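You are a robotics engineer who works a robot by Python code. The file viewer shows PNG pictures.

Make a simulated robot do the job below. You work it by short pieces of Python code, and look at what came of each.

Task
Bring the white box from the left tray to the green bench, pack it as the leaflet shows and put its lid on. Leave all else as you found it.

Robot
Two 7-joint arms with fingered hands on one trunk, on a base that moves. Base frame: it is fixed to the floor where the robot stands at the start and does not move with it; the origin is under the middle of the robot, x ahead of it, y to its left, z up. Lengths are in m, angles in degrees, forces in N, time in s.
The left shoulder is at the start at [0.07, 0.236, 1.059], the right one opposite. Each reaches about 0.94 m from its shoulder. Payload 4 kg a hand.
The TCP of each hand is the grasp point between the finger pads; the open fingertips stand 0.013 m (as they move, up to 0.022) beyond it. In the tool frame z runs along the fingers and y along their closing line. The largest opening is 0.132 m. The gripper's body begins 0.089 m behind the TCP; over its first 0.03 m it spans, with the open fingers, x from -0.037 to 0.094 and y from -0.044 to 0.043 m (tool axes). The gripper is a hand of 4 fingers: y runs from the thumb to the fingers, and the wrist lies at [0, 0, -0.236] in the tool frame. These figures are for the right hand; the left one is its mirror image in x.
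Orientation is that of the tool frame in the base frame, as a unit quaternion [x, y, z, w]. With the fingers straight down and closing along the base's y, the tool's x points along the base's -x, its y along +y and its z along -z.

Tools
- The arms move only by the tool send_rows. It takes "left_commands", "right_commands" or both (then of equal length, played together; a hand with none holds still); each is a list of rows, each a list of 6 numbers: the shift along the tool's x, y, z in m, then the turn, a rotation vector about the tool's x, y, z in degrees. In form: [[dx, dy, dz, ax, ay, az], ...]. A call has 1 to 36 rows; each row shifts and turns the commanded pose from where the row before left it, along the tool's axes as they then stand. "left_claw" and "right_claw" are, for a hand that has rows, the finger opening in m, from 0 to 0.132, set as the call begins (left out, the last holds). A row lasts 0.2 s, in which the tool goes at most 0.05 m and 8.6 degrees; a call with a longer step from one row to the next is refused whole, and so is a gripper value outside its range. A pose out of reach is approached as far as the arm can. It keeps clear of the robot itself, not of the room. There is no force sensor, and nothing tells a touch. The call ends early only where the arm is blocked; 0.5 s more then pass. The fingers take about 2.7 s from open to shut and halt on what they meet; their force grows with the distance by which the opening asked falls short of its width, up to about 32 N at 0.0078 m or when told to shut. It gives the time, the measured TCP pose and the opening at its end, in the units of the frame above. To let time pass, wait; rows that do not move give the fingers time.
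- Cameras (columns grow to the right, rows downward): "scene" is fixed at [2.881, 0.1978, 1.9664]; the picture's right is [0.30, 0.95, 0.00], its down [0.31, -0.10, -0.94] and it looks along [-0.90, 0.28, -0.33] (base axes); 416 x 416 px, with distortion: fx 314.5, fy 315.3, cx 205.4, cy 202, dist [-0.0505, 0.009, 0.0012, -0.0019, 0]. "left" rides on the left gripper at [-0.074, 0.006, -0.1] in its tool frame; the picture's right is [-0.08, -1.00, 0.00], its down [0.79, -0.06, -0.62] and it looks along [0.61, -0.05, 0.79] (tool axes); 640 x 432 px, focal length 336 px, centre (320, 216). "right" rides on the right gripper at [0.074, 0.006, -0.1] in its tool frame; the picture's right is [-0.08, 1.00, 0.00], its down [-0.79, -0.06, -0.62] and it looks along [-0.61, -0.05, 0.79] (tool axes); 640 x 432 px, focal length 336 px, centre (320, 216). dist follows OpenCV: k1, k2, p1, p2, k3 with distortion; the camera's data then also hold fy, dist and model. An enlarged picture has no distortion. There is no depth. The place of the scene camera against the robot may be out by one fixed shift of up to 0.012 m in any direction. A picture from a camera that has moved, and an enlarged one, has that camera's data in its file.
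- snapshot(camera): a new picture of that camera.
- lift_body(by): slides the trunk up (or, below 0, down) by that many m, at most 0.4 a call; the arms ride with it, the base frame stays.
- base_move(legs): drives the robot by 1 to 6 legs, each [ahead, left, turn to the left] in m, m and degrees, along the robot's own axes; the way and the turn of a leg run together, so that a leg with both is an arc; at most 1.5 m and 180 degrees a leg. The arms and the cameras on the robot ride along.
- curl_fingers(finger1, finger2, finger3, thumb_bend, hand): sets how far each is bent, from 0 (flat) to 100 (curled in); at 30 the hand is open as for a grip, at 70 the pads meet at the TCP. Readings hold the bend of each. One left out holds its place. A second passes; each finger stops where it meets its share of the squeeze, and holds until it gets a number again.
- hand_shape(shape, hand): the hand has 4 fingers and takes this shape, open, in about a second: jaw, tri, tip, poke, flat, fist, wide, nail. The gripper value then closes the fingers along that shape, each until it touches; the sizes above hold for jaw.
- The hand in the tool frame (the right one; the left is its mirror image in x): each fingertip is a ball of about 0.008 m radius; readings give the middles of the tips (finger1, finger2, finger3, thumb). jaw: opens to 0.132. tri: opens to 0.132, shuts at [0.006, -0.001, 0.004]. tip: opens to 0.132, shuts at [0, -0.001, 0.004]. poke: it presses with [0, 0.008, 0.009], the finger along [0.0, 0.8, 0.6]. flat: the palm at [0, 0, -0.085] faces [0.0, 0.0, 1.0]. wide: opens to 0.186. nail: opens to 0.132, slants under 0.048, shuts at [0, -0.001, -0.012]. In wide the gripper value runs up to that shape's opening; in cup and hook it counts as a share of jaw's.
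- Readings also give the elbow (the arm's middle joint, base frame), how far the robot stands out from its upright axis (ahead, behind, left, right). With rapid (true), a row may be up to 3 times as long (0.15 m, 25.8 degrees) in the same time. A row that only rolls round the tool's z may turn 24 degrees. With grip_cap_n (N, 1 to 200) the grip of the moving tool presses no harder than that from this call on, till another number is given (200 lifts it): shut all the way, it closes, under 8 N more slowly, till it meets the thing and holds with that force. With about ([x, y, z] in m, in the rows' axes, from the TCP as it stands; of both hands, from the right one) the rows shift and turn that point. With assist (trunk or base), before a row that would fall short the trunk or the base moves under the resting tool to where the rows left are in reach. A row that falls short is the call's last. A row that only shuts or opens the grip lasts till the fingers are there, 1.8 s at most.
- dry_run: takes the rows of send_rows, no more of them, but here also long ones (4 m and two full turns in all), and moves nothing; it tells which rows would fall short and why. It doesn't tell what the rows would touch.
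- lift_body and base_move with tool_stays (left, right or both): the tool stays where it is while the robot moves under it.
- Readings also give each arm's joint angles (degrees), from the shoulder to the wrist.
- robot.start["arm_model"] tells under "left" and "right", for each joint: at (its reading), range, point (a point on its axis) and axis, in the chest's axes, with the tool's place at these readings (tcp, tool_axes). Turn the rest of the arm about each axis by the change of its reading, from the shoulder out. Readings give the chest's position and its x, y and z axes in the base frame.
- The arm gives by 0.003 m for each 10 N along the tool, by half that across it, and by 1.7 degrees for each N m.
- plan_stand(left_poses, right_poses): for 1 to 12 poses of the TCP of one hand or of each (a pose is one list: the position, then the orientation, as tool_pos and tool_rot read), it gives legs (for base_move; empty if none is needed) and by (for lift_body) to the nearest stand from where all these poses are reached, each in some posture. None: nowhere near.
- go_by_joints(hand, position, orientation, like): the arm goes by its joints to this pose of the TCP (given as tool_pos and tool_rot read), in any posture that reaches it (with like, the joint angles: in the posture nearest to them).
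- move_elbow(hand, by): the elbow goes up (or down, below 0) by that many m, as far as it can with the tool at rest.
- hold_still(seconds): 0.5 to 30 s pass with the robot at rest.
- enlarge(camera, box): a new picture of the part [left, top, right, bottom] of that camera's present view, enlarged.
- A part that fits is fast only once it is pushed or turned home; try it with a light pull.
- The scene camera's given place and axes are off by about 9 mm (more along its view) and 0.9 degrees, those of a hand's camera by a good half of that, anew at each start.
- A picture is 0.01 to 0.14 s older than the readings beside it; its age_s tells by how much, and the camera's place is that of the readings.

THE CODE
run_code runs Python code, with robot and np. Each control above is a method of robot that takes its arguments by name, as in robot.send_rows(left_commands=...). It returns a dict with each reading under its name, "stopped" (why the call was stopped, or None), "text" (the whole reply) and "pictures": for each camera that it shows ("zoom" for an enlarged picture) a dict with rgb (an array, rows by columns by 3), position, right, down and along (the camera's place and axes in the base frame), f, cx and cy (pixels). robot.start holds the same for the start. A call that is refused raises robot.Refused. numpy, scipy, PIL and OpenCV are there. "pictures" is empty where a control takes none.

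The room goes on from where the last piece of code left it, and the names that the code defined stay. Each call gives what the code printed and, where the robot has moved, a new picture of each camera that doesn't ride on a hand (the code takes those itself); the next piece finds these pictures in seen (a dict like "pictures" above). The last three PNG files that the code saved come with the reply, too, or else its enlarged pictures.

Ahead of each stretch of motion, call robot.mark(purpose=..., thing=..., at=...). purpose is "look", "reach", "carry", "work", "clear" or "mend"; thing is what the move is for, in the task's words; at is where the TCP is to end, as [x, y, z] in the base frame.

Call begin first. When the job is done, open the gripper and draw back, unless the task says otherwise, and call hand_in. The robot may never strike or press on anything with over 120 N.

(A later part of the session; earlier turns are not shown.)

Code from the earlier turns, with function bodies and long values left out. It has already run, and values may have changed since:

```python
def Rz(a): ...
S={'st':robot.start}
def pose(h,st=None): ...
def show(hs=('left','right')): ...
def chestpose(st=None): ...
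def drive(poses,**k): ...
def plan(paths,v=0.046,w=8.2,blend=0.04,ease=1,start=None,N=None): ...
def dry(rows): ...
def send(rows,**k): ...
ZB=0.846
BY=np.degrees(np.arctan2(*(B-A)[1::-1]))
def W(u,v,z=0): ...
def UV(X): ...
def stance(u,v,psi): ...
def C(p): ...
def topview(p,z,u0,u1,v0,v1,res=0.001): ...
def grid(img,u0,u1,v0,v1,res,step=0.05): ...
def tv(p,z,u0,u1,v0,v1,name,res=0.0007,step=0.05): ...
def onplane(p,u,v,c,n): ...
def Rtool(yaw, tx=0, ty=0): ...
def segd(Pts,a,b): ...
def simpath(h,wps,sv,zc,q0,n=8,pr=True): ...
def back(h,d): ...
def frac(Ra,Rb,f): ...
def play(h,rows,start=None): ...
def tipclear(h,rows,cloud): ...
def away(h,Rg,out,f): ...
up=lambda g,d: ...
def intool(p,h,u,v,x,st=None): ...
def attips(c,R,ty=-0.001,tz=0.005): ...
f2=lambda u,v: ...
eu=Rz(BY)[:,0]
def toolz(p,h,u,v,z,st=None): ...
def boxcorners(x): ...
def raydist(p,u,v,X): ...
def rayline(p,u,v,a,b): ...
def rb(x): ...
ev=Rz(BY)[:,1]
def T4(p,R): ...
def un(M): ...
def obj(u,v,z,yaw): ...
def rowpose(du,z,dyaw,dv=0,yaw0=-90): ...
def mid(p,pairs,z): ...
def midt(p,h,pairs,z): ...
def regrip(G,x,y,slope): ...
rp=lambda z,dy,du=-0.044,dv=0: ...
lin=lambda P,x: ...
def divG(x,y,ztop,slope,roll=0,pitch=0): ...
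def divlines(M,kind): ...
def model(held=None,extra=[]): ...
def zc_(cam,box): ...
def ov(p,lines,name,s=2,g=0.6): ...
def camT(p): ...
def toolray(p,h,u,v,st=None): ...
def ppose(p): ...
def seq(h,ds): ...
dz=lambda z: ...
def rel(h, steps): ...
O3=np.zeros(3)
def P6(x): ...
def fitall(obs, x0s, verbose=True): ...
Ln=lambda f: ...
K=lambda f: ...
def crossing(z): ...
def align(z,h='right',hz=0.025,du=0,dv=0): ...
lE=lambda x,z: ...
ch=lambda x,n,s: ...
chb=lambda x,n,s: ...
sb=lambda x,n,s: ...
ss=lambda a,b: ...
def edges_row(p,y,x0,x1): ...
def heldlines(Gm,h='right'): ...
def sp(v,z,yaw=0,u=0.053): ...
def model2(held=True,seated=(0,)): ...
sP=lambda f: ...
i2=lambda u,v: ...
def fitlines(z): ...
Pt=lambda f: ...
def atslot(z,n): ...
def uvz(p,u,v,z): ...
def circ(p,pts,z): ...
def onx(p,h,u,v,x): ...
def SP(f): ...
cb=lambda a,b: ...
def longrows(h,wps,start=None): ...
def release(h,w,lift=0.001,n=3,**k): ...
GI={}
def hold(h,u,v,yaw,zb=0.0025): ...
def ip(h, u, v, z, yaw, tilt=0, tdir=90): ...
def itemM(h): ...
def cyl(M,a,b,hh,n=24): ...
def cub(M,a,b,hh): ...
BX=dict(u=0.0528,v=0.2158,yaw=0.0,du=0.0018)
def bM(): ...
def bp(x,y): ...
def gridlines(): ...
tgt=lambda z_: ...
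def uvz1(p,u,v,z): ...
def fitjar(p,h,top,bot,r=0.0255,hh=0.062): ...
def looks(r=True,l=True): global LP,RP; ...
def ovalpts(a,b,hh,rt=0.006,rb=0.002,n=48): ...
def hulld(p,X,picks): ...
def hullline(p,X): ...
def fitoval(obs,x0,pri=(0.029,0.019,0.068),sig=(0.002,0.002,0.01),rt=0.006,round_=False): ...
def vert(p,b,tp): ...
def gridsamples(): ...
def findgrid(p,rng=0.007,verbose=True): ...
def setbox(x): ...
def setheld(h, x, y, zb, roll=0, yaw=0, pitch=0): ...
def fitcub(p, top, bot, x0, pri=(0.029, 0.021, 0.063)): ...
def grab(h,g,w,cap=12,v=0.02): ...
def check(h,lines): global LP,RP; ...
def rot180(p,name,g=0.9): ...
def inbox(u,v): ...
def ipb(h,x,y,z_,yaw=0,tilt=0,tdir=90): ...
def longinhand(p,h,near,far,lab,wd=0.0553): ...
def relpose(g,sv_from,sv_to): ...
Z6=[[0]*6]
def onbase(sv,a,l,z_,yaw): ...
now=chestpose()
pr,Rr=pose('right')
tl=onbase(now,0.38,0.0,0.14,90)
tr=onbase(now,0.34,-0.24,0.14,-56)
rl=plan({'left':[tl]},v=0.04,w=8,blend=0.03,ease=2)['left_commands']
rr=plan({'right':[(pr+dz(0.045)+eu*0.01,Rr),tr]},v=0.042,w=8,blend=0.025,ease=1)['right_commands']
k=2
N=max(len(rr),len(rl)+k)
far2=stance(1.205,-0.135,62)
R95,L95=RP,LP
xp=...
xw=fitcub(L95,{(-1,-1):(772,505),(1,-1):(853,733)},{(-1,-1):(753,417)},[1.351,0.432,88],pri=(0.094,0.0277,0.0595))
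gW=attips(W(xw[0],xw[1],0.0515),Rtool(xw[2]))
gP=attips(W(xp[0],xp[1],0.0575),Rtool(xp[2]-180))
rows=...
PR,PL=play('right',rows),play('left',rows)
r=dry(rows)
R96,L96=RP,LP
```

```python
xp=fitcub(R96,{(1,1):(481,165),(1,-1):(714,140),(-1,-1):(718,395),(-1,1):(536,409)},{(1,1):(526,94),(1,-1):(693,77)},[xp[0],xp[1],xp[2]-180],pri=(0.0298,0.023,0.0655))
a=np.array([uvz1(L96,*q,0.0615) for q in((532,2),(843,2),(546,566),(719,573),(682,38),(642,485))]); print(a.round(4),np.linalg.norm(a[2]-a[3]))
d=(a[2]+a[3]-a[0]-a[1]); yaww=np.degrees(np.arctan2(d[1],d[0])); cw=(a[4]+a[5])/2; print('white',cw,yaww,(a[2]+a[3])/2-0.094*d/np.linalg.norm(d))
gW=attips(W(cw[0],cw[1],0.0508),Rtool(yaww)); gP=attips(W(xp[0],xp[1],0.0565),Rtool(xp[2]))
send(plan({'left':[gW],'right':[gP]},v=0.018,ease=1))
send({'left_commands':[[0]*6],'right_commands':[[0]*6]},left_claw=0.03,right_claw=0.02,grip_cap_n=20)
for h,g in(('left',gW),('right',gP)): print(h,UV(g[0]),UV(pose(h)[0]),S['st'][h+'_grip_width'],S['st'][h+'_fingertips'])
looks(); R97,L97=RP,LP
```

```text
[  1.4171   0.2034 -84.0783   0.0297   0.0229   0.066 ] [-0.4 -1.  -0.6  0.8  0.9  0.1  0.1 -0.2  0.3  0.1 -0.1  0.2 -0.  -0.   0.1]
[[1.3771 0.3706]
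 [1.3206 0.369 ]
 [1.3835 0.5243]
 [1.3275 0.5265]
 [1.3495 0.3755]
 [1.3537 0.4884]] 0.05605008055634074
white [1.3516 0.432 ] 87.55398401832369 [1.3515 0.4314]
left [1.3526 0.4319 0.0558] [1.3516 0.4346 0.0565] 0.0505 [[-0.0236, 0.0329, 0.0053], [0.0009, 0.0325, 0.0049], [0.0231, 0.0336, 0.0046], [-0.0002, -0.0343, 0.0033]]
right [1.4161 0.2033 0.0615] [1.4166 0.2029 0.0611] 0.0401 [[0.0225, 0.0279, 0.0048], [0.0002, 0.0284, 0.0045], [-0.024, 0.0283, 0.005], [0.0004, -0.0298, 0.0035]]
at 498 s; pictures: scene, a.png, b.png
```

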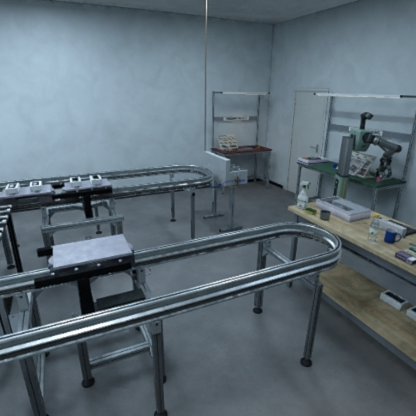

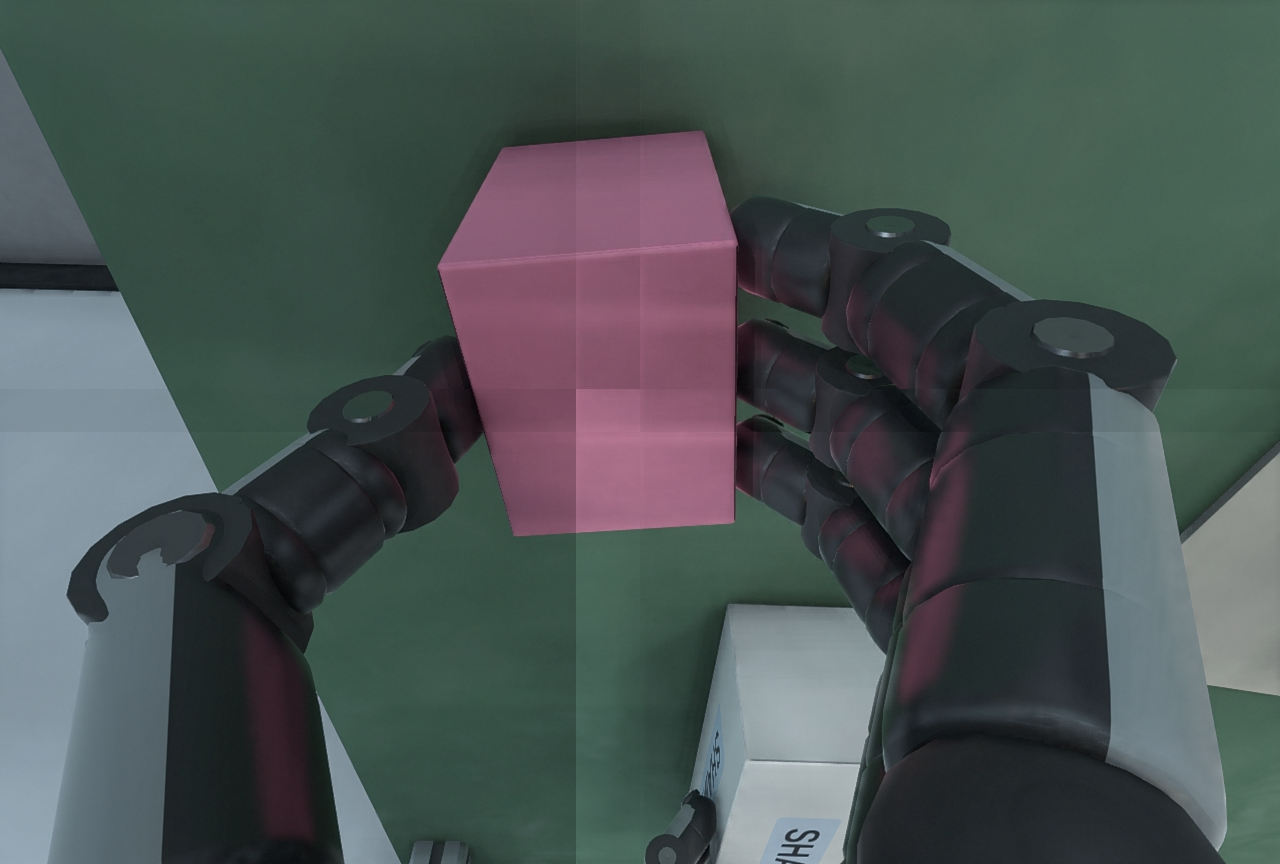

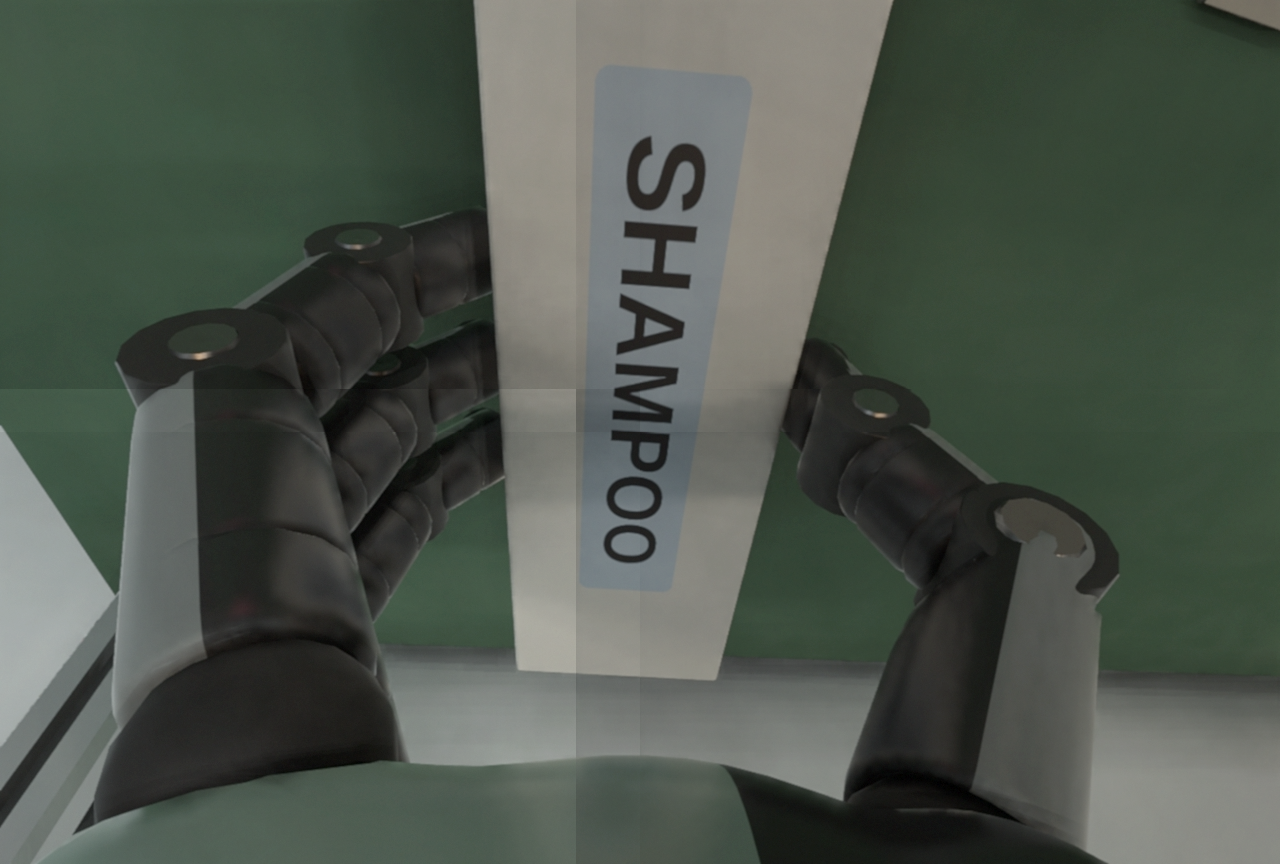

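```python
zt,c,sl,a,b=longinhand(L97,'left',((473,2),(893,2)),((517,669),(717,680)),((675,70),(626,589)))
setheld('left',c[0],b[1]+sl*(c[0]-b[0]),0.0537,0,-np.degrees(np.arctan(sl)))
xp=fitcub(R97,{(1,1):(438,266),(1,-1):(738,242),(-1,-1):(735,522),(-1,1):(514,536)},{(1,1):(503,148),(1,-1):(704,130)},xp[:3],pri=(0.0297,0.0228,0.0655))
hold('right',*xp[:3])
qL=S['st']['left_joint angles']; qR=S['st']['right_joint angles']
pW=ipb('left',0.0018,0.108,0.007,90); pP=ipb('right',0.084,-0.182,0.0145,0,17,90)
gU=attips(W(0.555,0.288,0.0555),Rtool(35)); pU=(W(*bp(0.084,-0.106),0.065),Rtool(-5.5))
for sv in((0.24,-0.27,95),(0.26,-0.26,95),(0.22,-0.26,92)):
    print(sv); simpath('left',[up(pW,0.09),pW],stance(*sv),1.45,qL); simpath('right',[(pP[0]+dz(0.09),pP[1]),pP,gU,pU],stance(*sv),1.45,qR)
```

```text
zt -0.0066 near w 0.0555 end [ 0.0909 -0.001  -0.0066] label centre [-0.0021 -0.001  -0.0066] yaw 0.06
[  1.4175   0.2034 -83.8417   0.03     0.0231   0.0653] [-1.2 -0.3 -1.2 -0.2  0.6  0.6 -0.2 -0.6  1.9  0.4  1.2  0.4  0.1  0.1 -0. ]
item->tool [ 0.0005 -0.0009  0.0586]
(0.24, -0.27, 95)
   left [  90.    1. -123.   61.  -61.   15.   54.] err 0.0 elb [-0.01  0.13  0.59] j5 [0.17 0.31 0.46] j6 [0.16 0.33 0.39] leaf clr 0.468
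   left [  79.   -5. -128.   46.  -54.   16.   50.] err 0.0 elb [0.03 0.12 0.52] j5 [0.17 0.31 0.37] j6 [0.16 0.33 0.3 ] leaf clr 0.459
   right [  84.   13. -110.  109.  -67.    4.   16.] err 0.0 elb [0.49 0.17 0.56] j5 [0.22 0.13 0.46] j6 [0.22 0.11 0.39] leaf clr 0.355
   right [  75.   10. -117.   97.  -60.   -1.    7.] err 0.0 elb [0.47 0.15 0.5 ] j5 [0.22 0.14 0.37] j6 [0.22 0.11 0.3 ] leaf clr 0.366
   right [  90.   40. -141.   81.  -40.    7.  -75.] err 0.0 elb [0.65 0.12 0.58] j5 [0.55 0.28 0.37] j6 [0.56 0.29 0.3 ] leaf clr 0.063
   right [  77.    8. -119.   99.  -61.  -17.   10.] err 0.0 elb [0.46 0.16 0.51] j5 [0.22 0.13 0.38] j6 [0.22 0.1  0.3 ] leaf clr 0.108
(0.26, -0.26, 95)
   left [  90.    5. -122.   66.  -60.   13.   54.] err 0.0 elb [-0.01  0.14  0.59] j5 [0.17 0.31 0.46] j6 [0.16 0.33 0.39] leaf clr 0.468
   left [  80.   -1. -127.   53.  -54.   13.   50.] err 0.0 elb [0.02 0.13 0.53] j5 [0.17 0.31 0.37] j6 [0.16 0.33 0.3 ] leaf clr 0.459
   right [  83.   10. -109.  108.  -67.    4.   18.] err 0.0 elb [0.49 0.18 0.55] j5 [0.22 0.13 0.46] j6 [0.22 0.11 0.39] leaf clr 0.339
   right [  75.    7. -116.   96.  -61.   -1.    9.] err 0.0 elb [0.47 0.16 0.5 ] j5 [0.22 0.14 0.37] j6 [0.22 0.11 0.3 ] leaf clr 0.358
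   right [  91.   39. -140.   84.  -40.    5.  -72.] err 0.0 elb [0.66 0.13 0.58] j5 [0.55 0.28 0.38] j6 [0.56 0.29 0.3 ] leaf clr 0.063
   right [  77.    5. -119.   98.  -62.  -17.   13.] err 0.0 elb [0.46 0.17 0.51] j5 [0.22 0.13 0.38] j6 [0.22 0.1  0.3 ] leaf clr 0.108
(0.22, -0.26, 92)
   left [  90.    4. -121.   66.  -61.   12.   58.] err 0.0 elb [-0.03  0.15  0.59] j5 [0.17 0.31 0.46] j6 [0.16 0.33 0.39] leaf clr 0.468
   left [  80.   -1. -126.   53.  -55.   12.   54.] err 0.0 elb [0.   0.14 0.53] j5 [0.17 0.31 0.37] j6 [0.16 0.33 0.3 ] leaf clr 0.459
   right [  84.   12. -111.  110.  -67.    3.   15.] err 0.0 elb [0.49 0.16 0.56] j5 [0.22 0.13 0.46] j6 [0.22 0.11 0.39] leaf clr 0.357
   right [  75.    9. -117.   99.  -61.   -2.    6.] err 0.0 elb [0.47 0.15 0.5 ] j5 [0.22 0.14 0.37] j6 [0.22 0.11 0.3 ] leaf clr 0.368
   right [  90.   38. -141.   80.  -40.    8.  -77.] err 0.0 elb [0.64 0.11 0.58] j5 [0.55 0.28 0.37] j6 [0.56 0.29 0.3 ] leaf clr 0.063
   right [  77.    8. -120.  101.  -61.  -18.    9.] err 0.0 elb [0.46 0.15 0.51] j5 [0.22 0.13 0.38] j6 [0.22 0.1  0.3 ] leaf clr 0.108
at 498 s; pictures: none, as the robot has not moved
```

```python
now=chestpose(); pl,Rl=pose('left'); pr,Rr=pose('right')
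tl=onbase(now,0.36,0.0,0.163,90); tr=onbase(now,0.34,-0.24,0.17,0)
rows=plan({'left':[(pl+dz(0.10),Rl),tl],'right':[(pr+dz(0.07)+eu*0.015-ev*0.015,Rr),tr]},v=0.04,w=8,blend={'left':[0.035],'right':[0.03]},ease=2)
PR,PL=play('right',rows),play('left',rows); print([round(float(np.linalg.norm((a[0]-b[0])[:2])),3) for a,b in zip(PR,PL)]); r=dry(rows)
assert 'every row' in r['text']
robot.mark(purpose='carry',thing='white carton',at=[float(x) for x in pW[0]])
send(rows)
for h in('left','right'): print(h,UV(pose(h)[0]),S['st'][h+'_grip_width'],S['st'][h+'_fingertips'])
looks()
```

```text
[0.241, 0.244, 0.251, 0.266, 0.266, 0.256, 0.248, 0.242, 0.239, 0.238, 0.24, 0.241]
11 rows: every row is in reach
left fingertips at the last pose, as now bent (base frame): [[-0.277, 3.623, 1.005], [-0.269, 3.644, 1.005], [-0.261, 3.666, 1.005], [-0.333, 3.667, 1.007]]
right fingertips at the last pose, as now bent (base frame): [[-0.069, 3.521, 1.011], [-0.09, 3.529, 1.011], [-0.112, 3.536, 1.011], [-0.071, 3.583, 1.012]]
left [1.3745 0.1995 0.1672] 0.0502 [[-0.0236, 0.0329, 0.0053], [0.0009, 0.0325, 0.0049], [0.0231, 0.0336, 0.0046], [-0.0002, -0.0343, 0.0033]]
right [1.5778 0.0718 0.17  ] 0.0401 [[0.0225, 0.0279, 0.0048], [0.0002, 0.0284, 0.0045], [-0.024, 0.0283, 0.005], [0.0001, -0.0293, 0.0026]]
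at 501 s; pictures: scene, a.png, b.png
```

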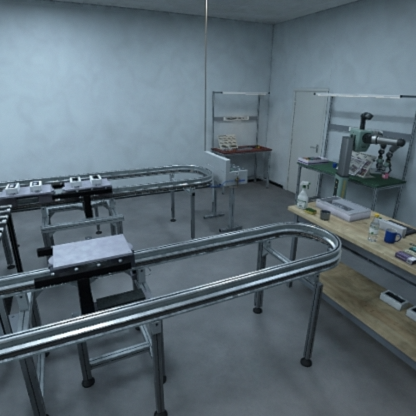

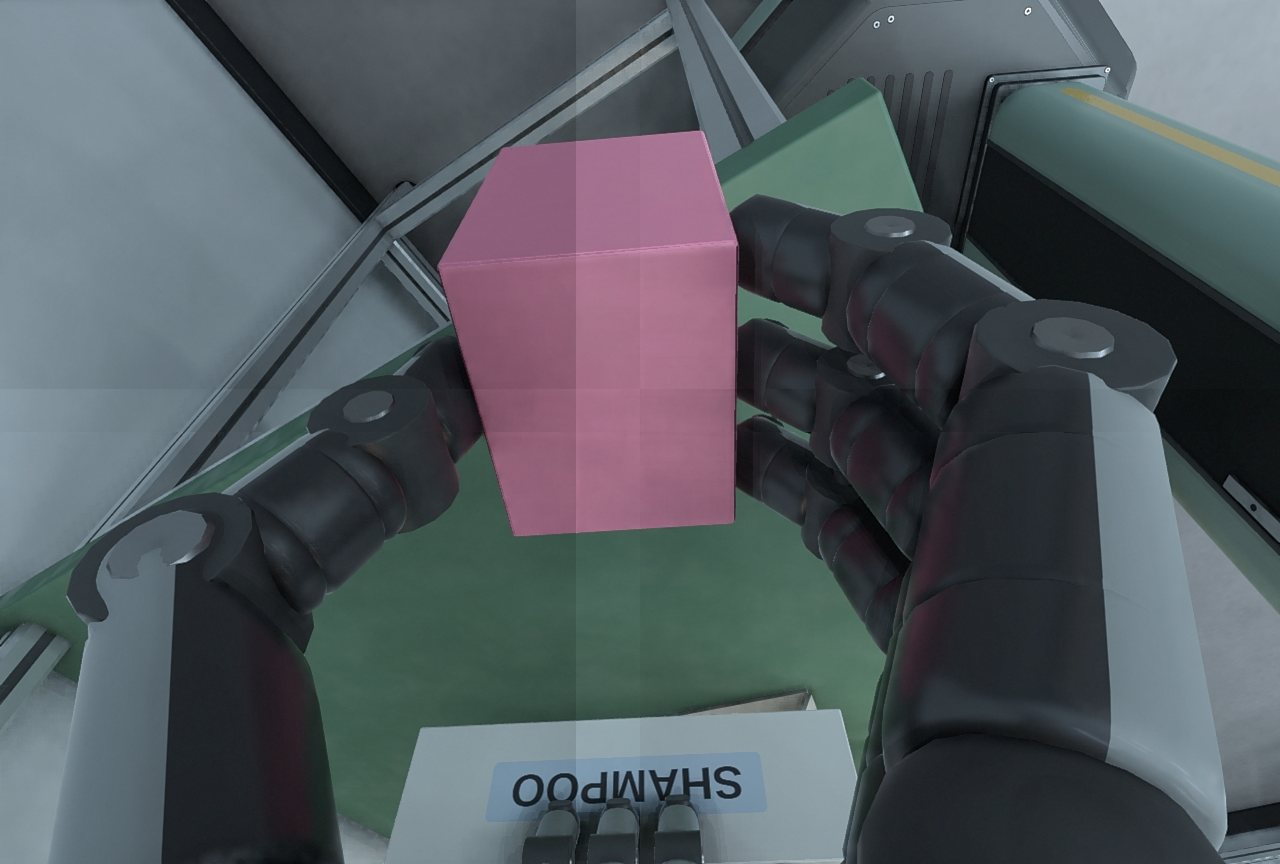

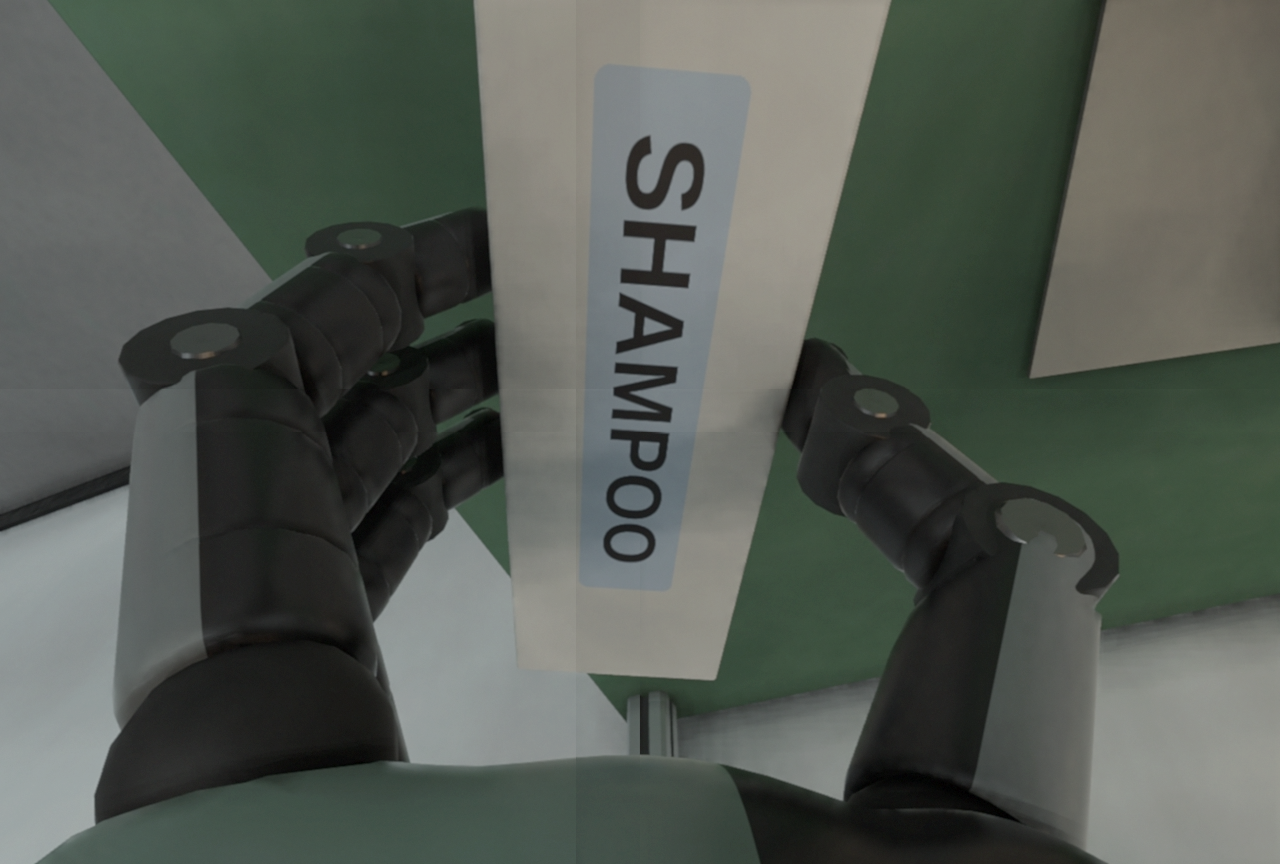

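```python
import inspect
show()
print(BX, GI)
```

```text
left [-0.299, 3.6547, 1.0132] [0.816, 0.578, -0.001, 0.001] w 0.0502 q [89.0, 8.8, -111.9, 113.4, -70.0, -9.7, 103.3] elb [-0.5266, 3.7919, 1.4319]
right [-0.08, 3.5561, 1.016] [0.986, -0.168, 0.0, 0.001] w 0.0401 q [94.0, 51.9, -121.8, 132.6, -66.6, -17.1, -13.7] elb [0.144, 3.4342, 1.4487]
base [-0.4201, 3.3105, 70.6] chest [-0.4171, 3.3155, 1.4454] out [0.488, 0.288, 0.332, 0.572] t 501.0
{'u': np.float64(0.1448425402213021), 'v': np.float64(0.2177658992583354), 'yaw': np.float64(-5.352218866521526), 'du': 0.0018} {'right': array([[ 0.9999, -0.01  , -0.0012,  0.0005],
       [-0.01  , -0.9999,  0.0016, -0.0009],
       [-0.0012, -0.0016, -1.    ,  0.0586],
       [ 0.    ,  0.    ,  0.    ,  1.    ]]), 'left': array([[ 1.    ,  0.001 ,  0.    ,  0.0021],
       [ 0.001 , -1.    , -0.    , -0.0011],
       [-0.    , -0.    , -1.    ,  0.0537],
       [ 0.    ,  0.    ,  0.    ,  1.    ]])}
at 501 s; pictures: none, as the robot has not moved
```

```python
print(S['st']['left_grip_width'],S['st']['right_grip_width'])
sv=stance(0.25,-0.26,95)
gl=relpose(pose('left'),stance(1.209,-0.123,62.5),sv); gr=relpose(pose('right'),stance(1.209,-0.123,62.5),sv)
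print(UV(gl[0]),UV(gr[0]))
print(UV(pose('left')[0]),UV(pose('right')[0]))
print('target white',UV(ipb('left',0.0018,0.108,0.092,90)[0]), ipb('left',0.0018,0.108,0.092,90)[1].round(2), gl[1].round(2))
for s in [(1.2,-0.29,75),(1.10,-0.33,90),(0.55,-0.33,90)]:
    print(s,UV(relpose(pose('left'),stance(1.209,-0.123,62.5),stance(*s))[0]).round(3),UV(relpose(pose('right'),stance(1.209,-0.123,62.5),stance(*s))[0]).round(3))
```

```text
0.0502 0.0401
[0.2162 0.1009 0.1672] [0.4564 0.1024 0.17  ]
[1.3745 0.1995 0.1672] [1.5778 0.0718 0.17  ]
target white [0.158  0.3271 0.1457] [[-0.05  1.    0.  ]
 [ 1.    0.05  0.  ]
 [ 0.    0.   -1.  ]] [[-0.23  0.97  0.  ]
 [ 0.97  0.23 -0.  ]
 [-0.    0.   -1.  ]]
(1.2, -0.29, 75) [1.292 0.061 0.167] [ 1.518 -0.02   0.17 ]
(1.1, -0.33, 90) [1.098 0.032 0.167] [1.337 0.013 0.17 ]
(0.55, -0.33, 90) [0.548 0.032 0.167] [0.787 0.013 0.17 ]
at 501 s; pictures: none, as the robot has not moved
```

```python
robot.mark(purpose='carry',thing='white carton',at=ipb('left',0.0018,0.108,0.007,90)[0].tolist())
r=drive([stance(1.2,-0.29,75), stance(1.10,-0.33,90), stance(0.55,-0.33,90), stance(0.25,-0.26,95)])
print(r['stopped']); show()
print(UV(pose('left')[0]),UV(pose('right')[0]))
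looks()
```

```text
legs [[-0.16, -0.052, 12.459], [-0.053, 0.094, 15.0], [0.0, 0.55, 0.0], [0.083, 0.297, 5.0]]
None
left [-1.4188, 3.4105, 1.0124] [0.631, 0.776, -0.001, 0.001] w 0.0502 q [88.9, 8.9, -111.9, 113.4, -70.0, -9.7, 103.3] elb [-1.6806, 3.4124, 1.4258]
right [-1.1793, 3.4395, 1.017] [0.995, 0.103, 0.001, 0.001] w 0.0402 q [94.1, 51.9, -121.8, 132.7, -66.6, -17.1, -13.6] elb [-0.9215, 3.4493, 1.4464]
base [-1.3434, 3.0548, 101.6] chest [-1.3424, 3.0585, 1.4469] out [0.489, 0.288, 0.334, 0.571] t 508.3
[0.2317 0.1115 0.1664] [0.4729 0.1073 0.171 ]
at 508 s; pictures: scene, a.png, b.png
```

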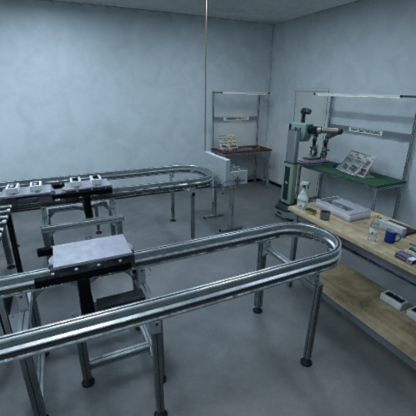

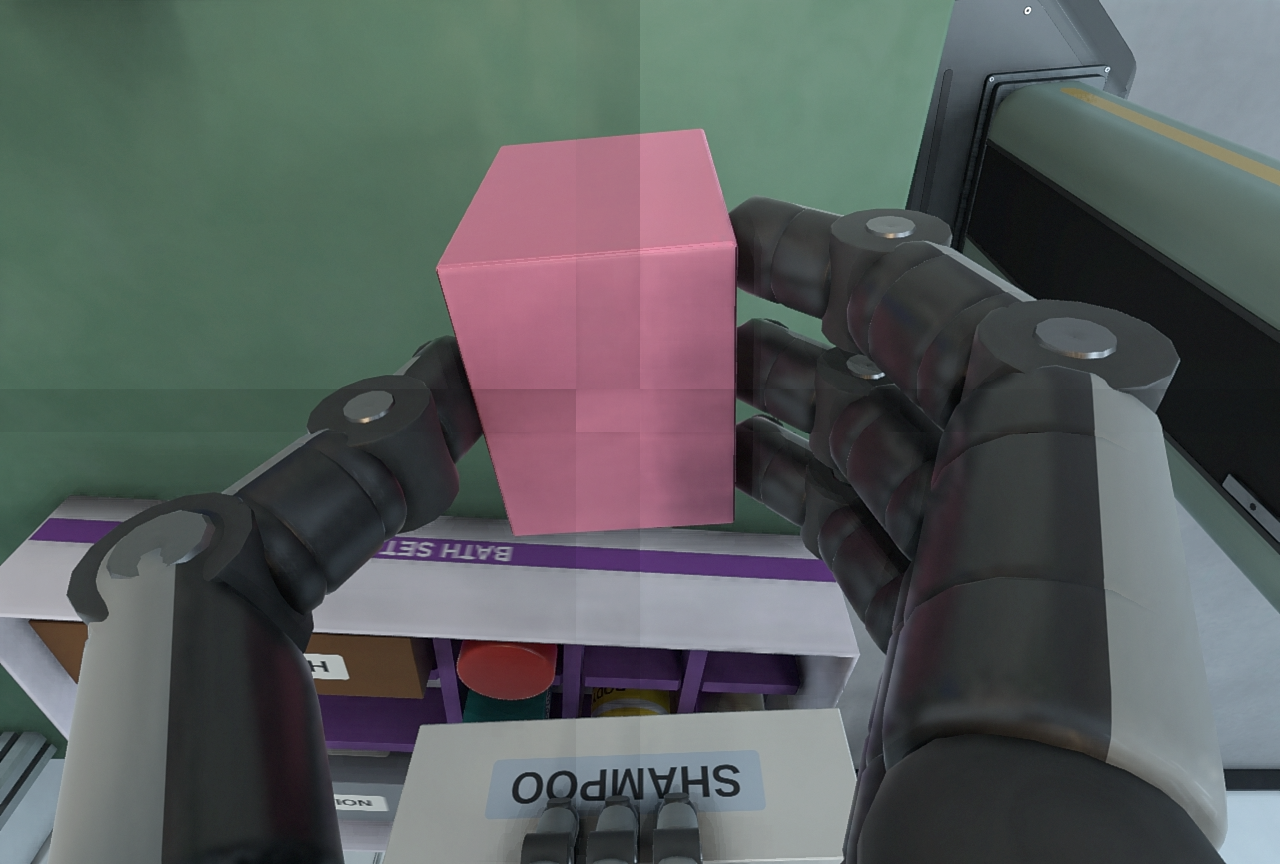

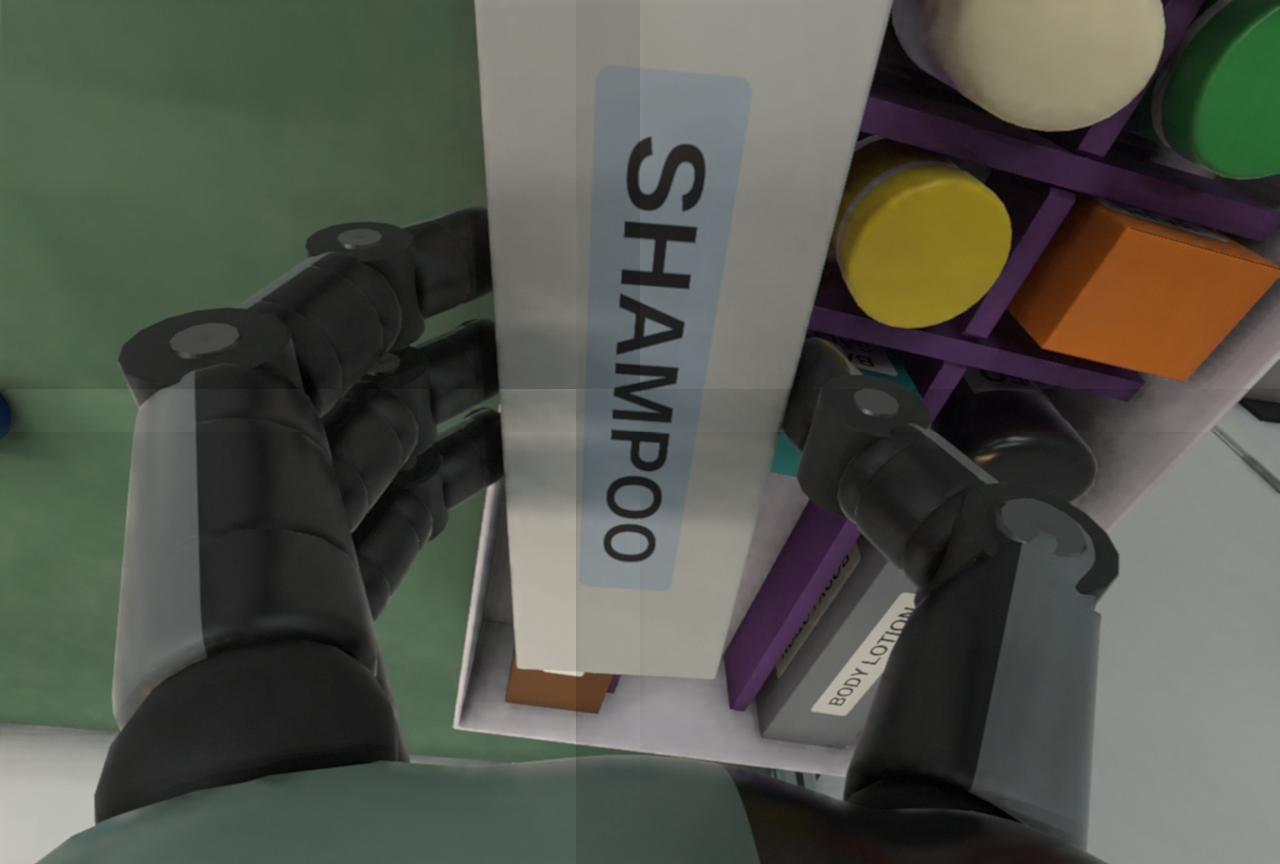

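```python
xl=findgrid(LP,0.014); xr=findgrid(RP,0.014)
setbox(xl); ov(LP,gridlines()+cub(itemM('left'),0.094,0.02775,0.060),'/tmp/b.png',1,0.8)
setbox(xr); ov(RP,gridlines()+cub(itemM('left'),0.094,0.02775,0.060)+cub(itemM('right'),0.02975,0.02275,0.0655),'/tmp/a.png',1,0.8)
setbox(xl)
print((np.linalg.inv(bM())@itemM('left'))[:3,3].round(4))
wp=[ipb('left',0.0018,0.108,0.092,90),ipb('left',0.0018,0.108,0.007,90)]
st=S['st']; print(chestpose())
simpath('left',wp,chestpose(),1.447,st['left_joints'] if 'left_joints' in st else [88.9, 8.9, -111.9, 113.4, -70.0, -9.7, 103.3])
```

```text
left grid [ 0.142   0.2223 -5.8671] score 221
right grid [ 0.1419  0.2224 -4.7009] score 131
[ 0.0999 -0.1034  0.1127]
[ -1.3424   3.0585 101.6189]
   left [  90.    8. -121.   70.  -61.   10.   55.] err 0.0 elb [-0.03  0.15  0.59] j5 [0.16 0.32 0.46] j6 [0.16 0.33 0.38] leaf clr 0.438
   left [  81.    3. -125.   58.  -55.   10.   51.] err 0.0 elb [0.   0.15 0.53] j5 [0.16 0.32 0.37] j6 [0.16 0.33 0.3 ] leaf clr 0.461
at 508 s; pictures: b.png, a.png
```

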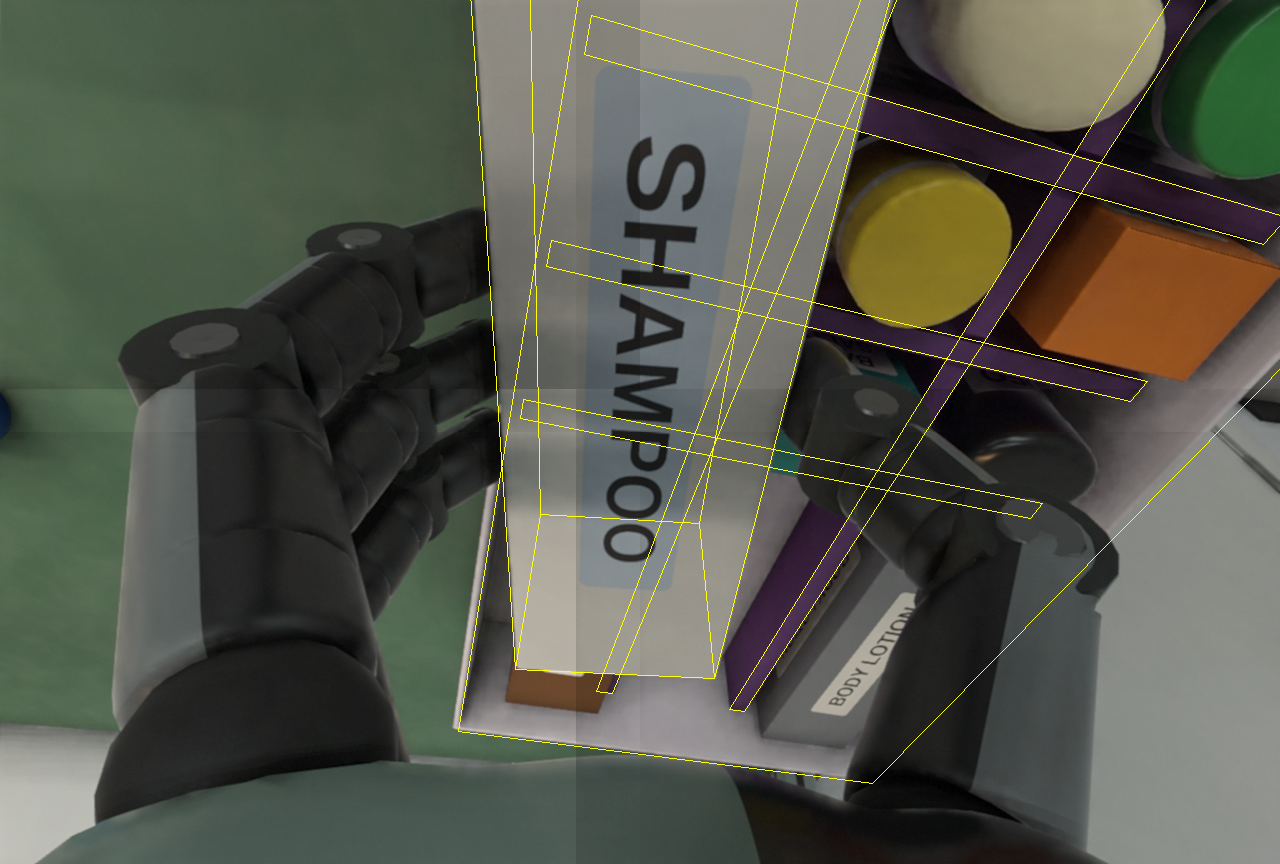

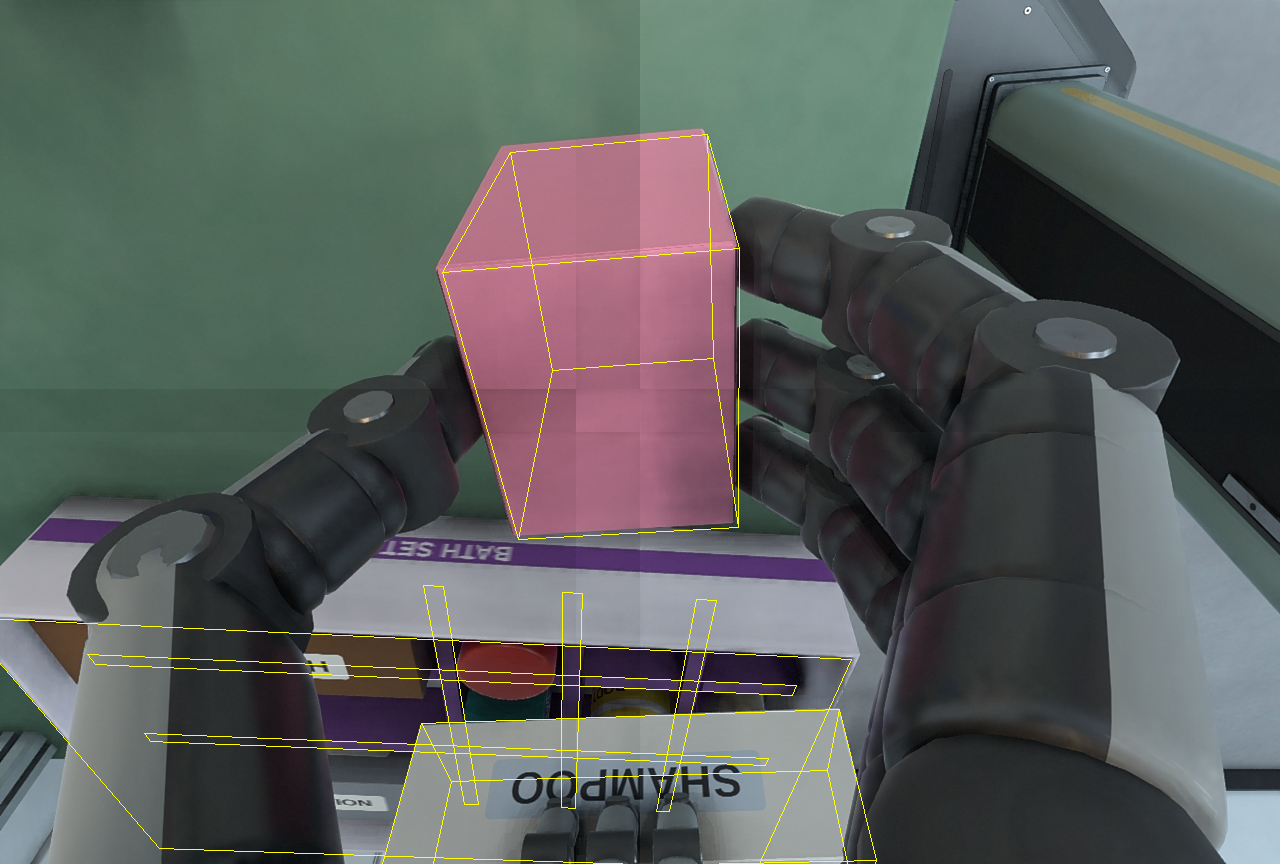

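```python
setbox([0.142,0.2223,-5.6])
robot.mark(purpose='carry',thing='white carton',at=ipb('left',0.0018,0.108,0.007,90)[0].tolist())
r=send(plan({'left':[ipb('left',0.02,0.07,0.108,90),ipb('left',0.0018,0.108,0.092,90)]},v=0.04,ease=2)); print(r['stopped'])
xl,xr=check('left',cub(itemM('left'),0.094,0.02775,0.060))
```

```text
None
left grid [ 0.1448  0.2205 -5.5066] score 1
right grid [ 0.1422  0.2232 -5.2304] score 221
left item in box [-0.0006  0.1094  0.0928]
right item in box [0.0027 0.1069 0.0928]
at 510 s; pictures: scene, b.png, a.png
```

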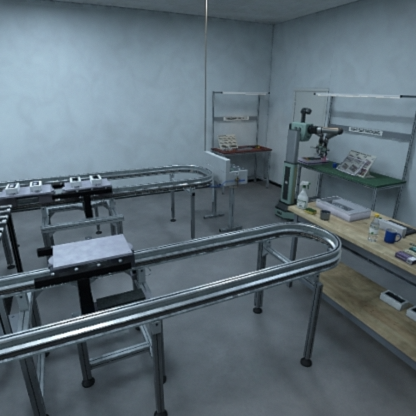

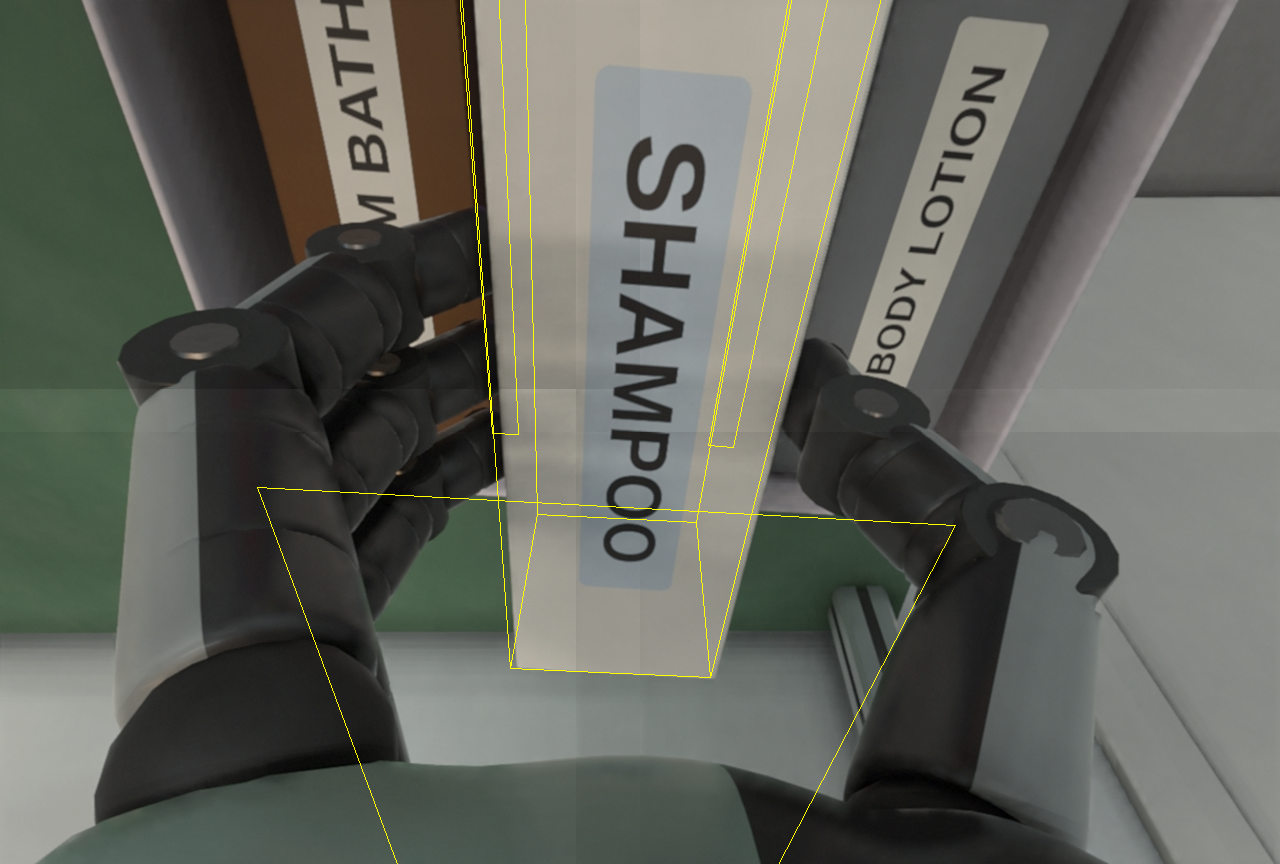

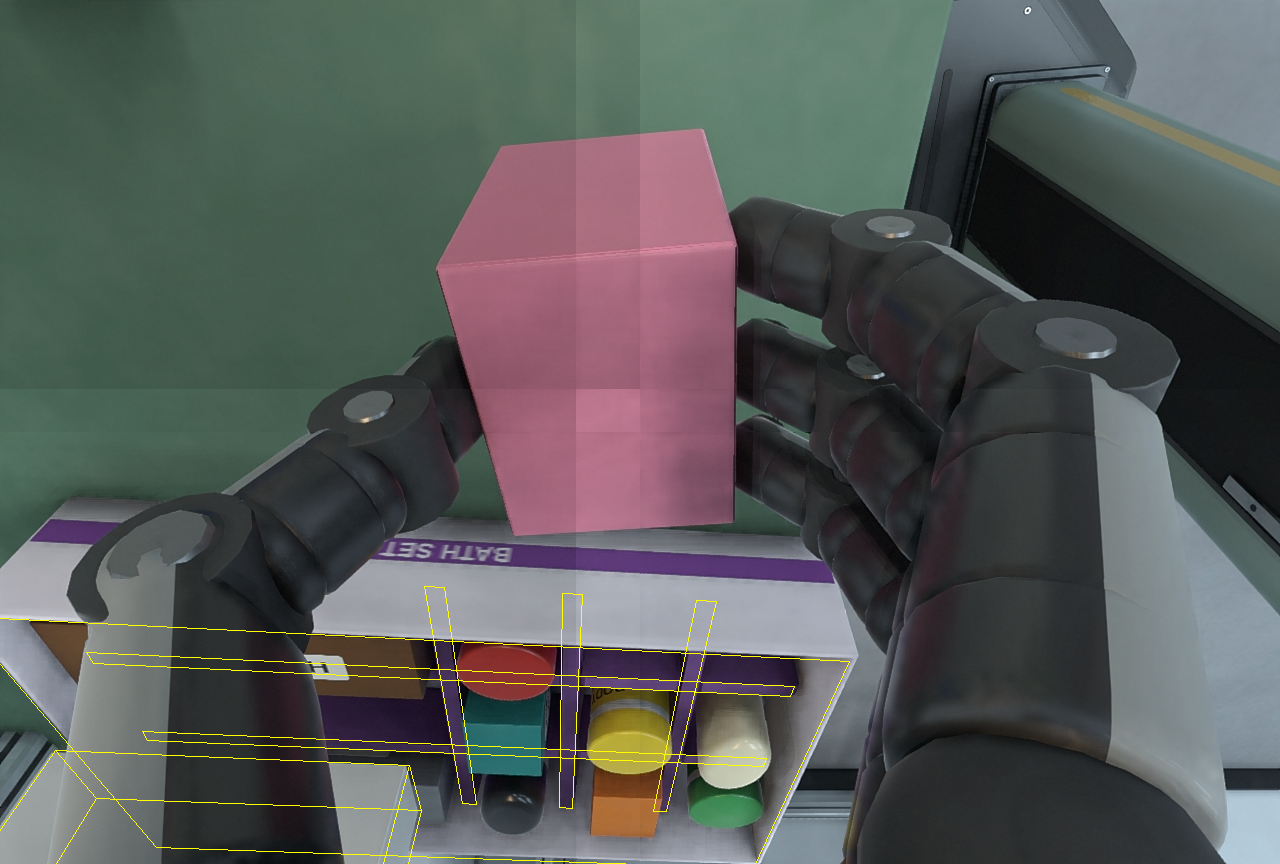

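```python
setbox(xr)
r=send(plan({'left':[ipb('left',0.0022,0.1062,0.080,90),ipb('left',0.0022,0.1062,0.0068,90)]},v=0.016,ease=2,blend=0.005)); print(r['stopped'])
print((np.linalg.inv(bM())@itemM('left'))[:3,3].round(4), S['st']['left_grip_width'])
looks(); print(findgrid(RP))
ov(LP,gridlines()+cub(itemM('left'),0.094,0.02775,0.060),'/tmp/b.png',1,0.8); ov(RP,gridlines()+cub(itemM('left'),0.094,0.02775,0.060),'/tmp/a.png',1,0.8)
```

```text
None
[0.0028 0.1076 0.0107] 0.0502
right grid [ 0.1426  0.2228 -5.2832] score 216
[ 0.1426  0.2228 -5.2832]
at 512 s; pictures: scene, b.png, a.png
```

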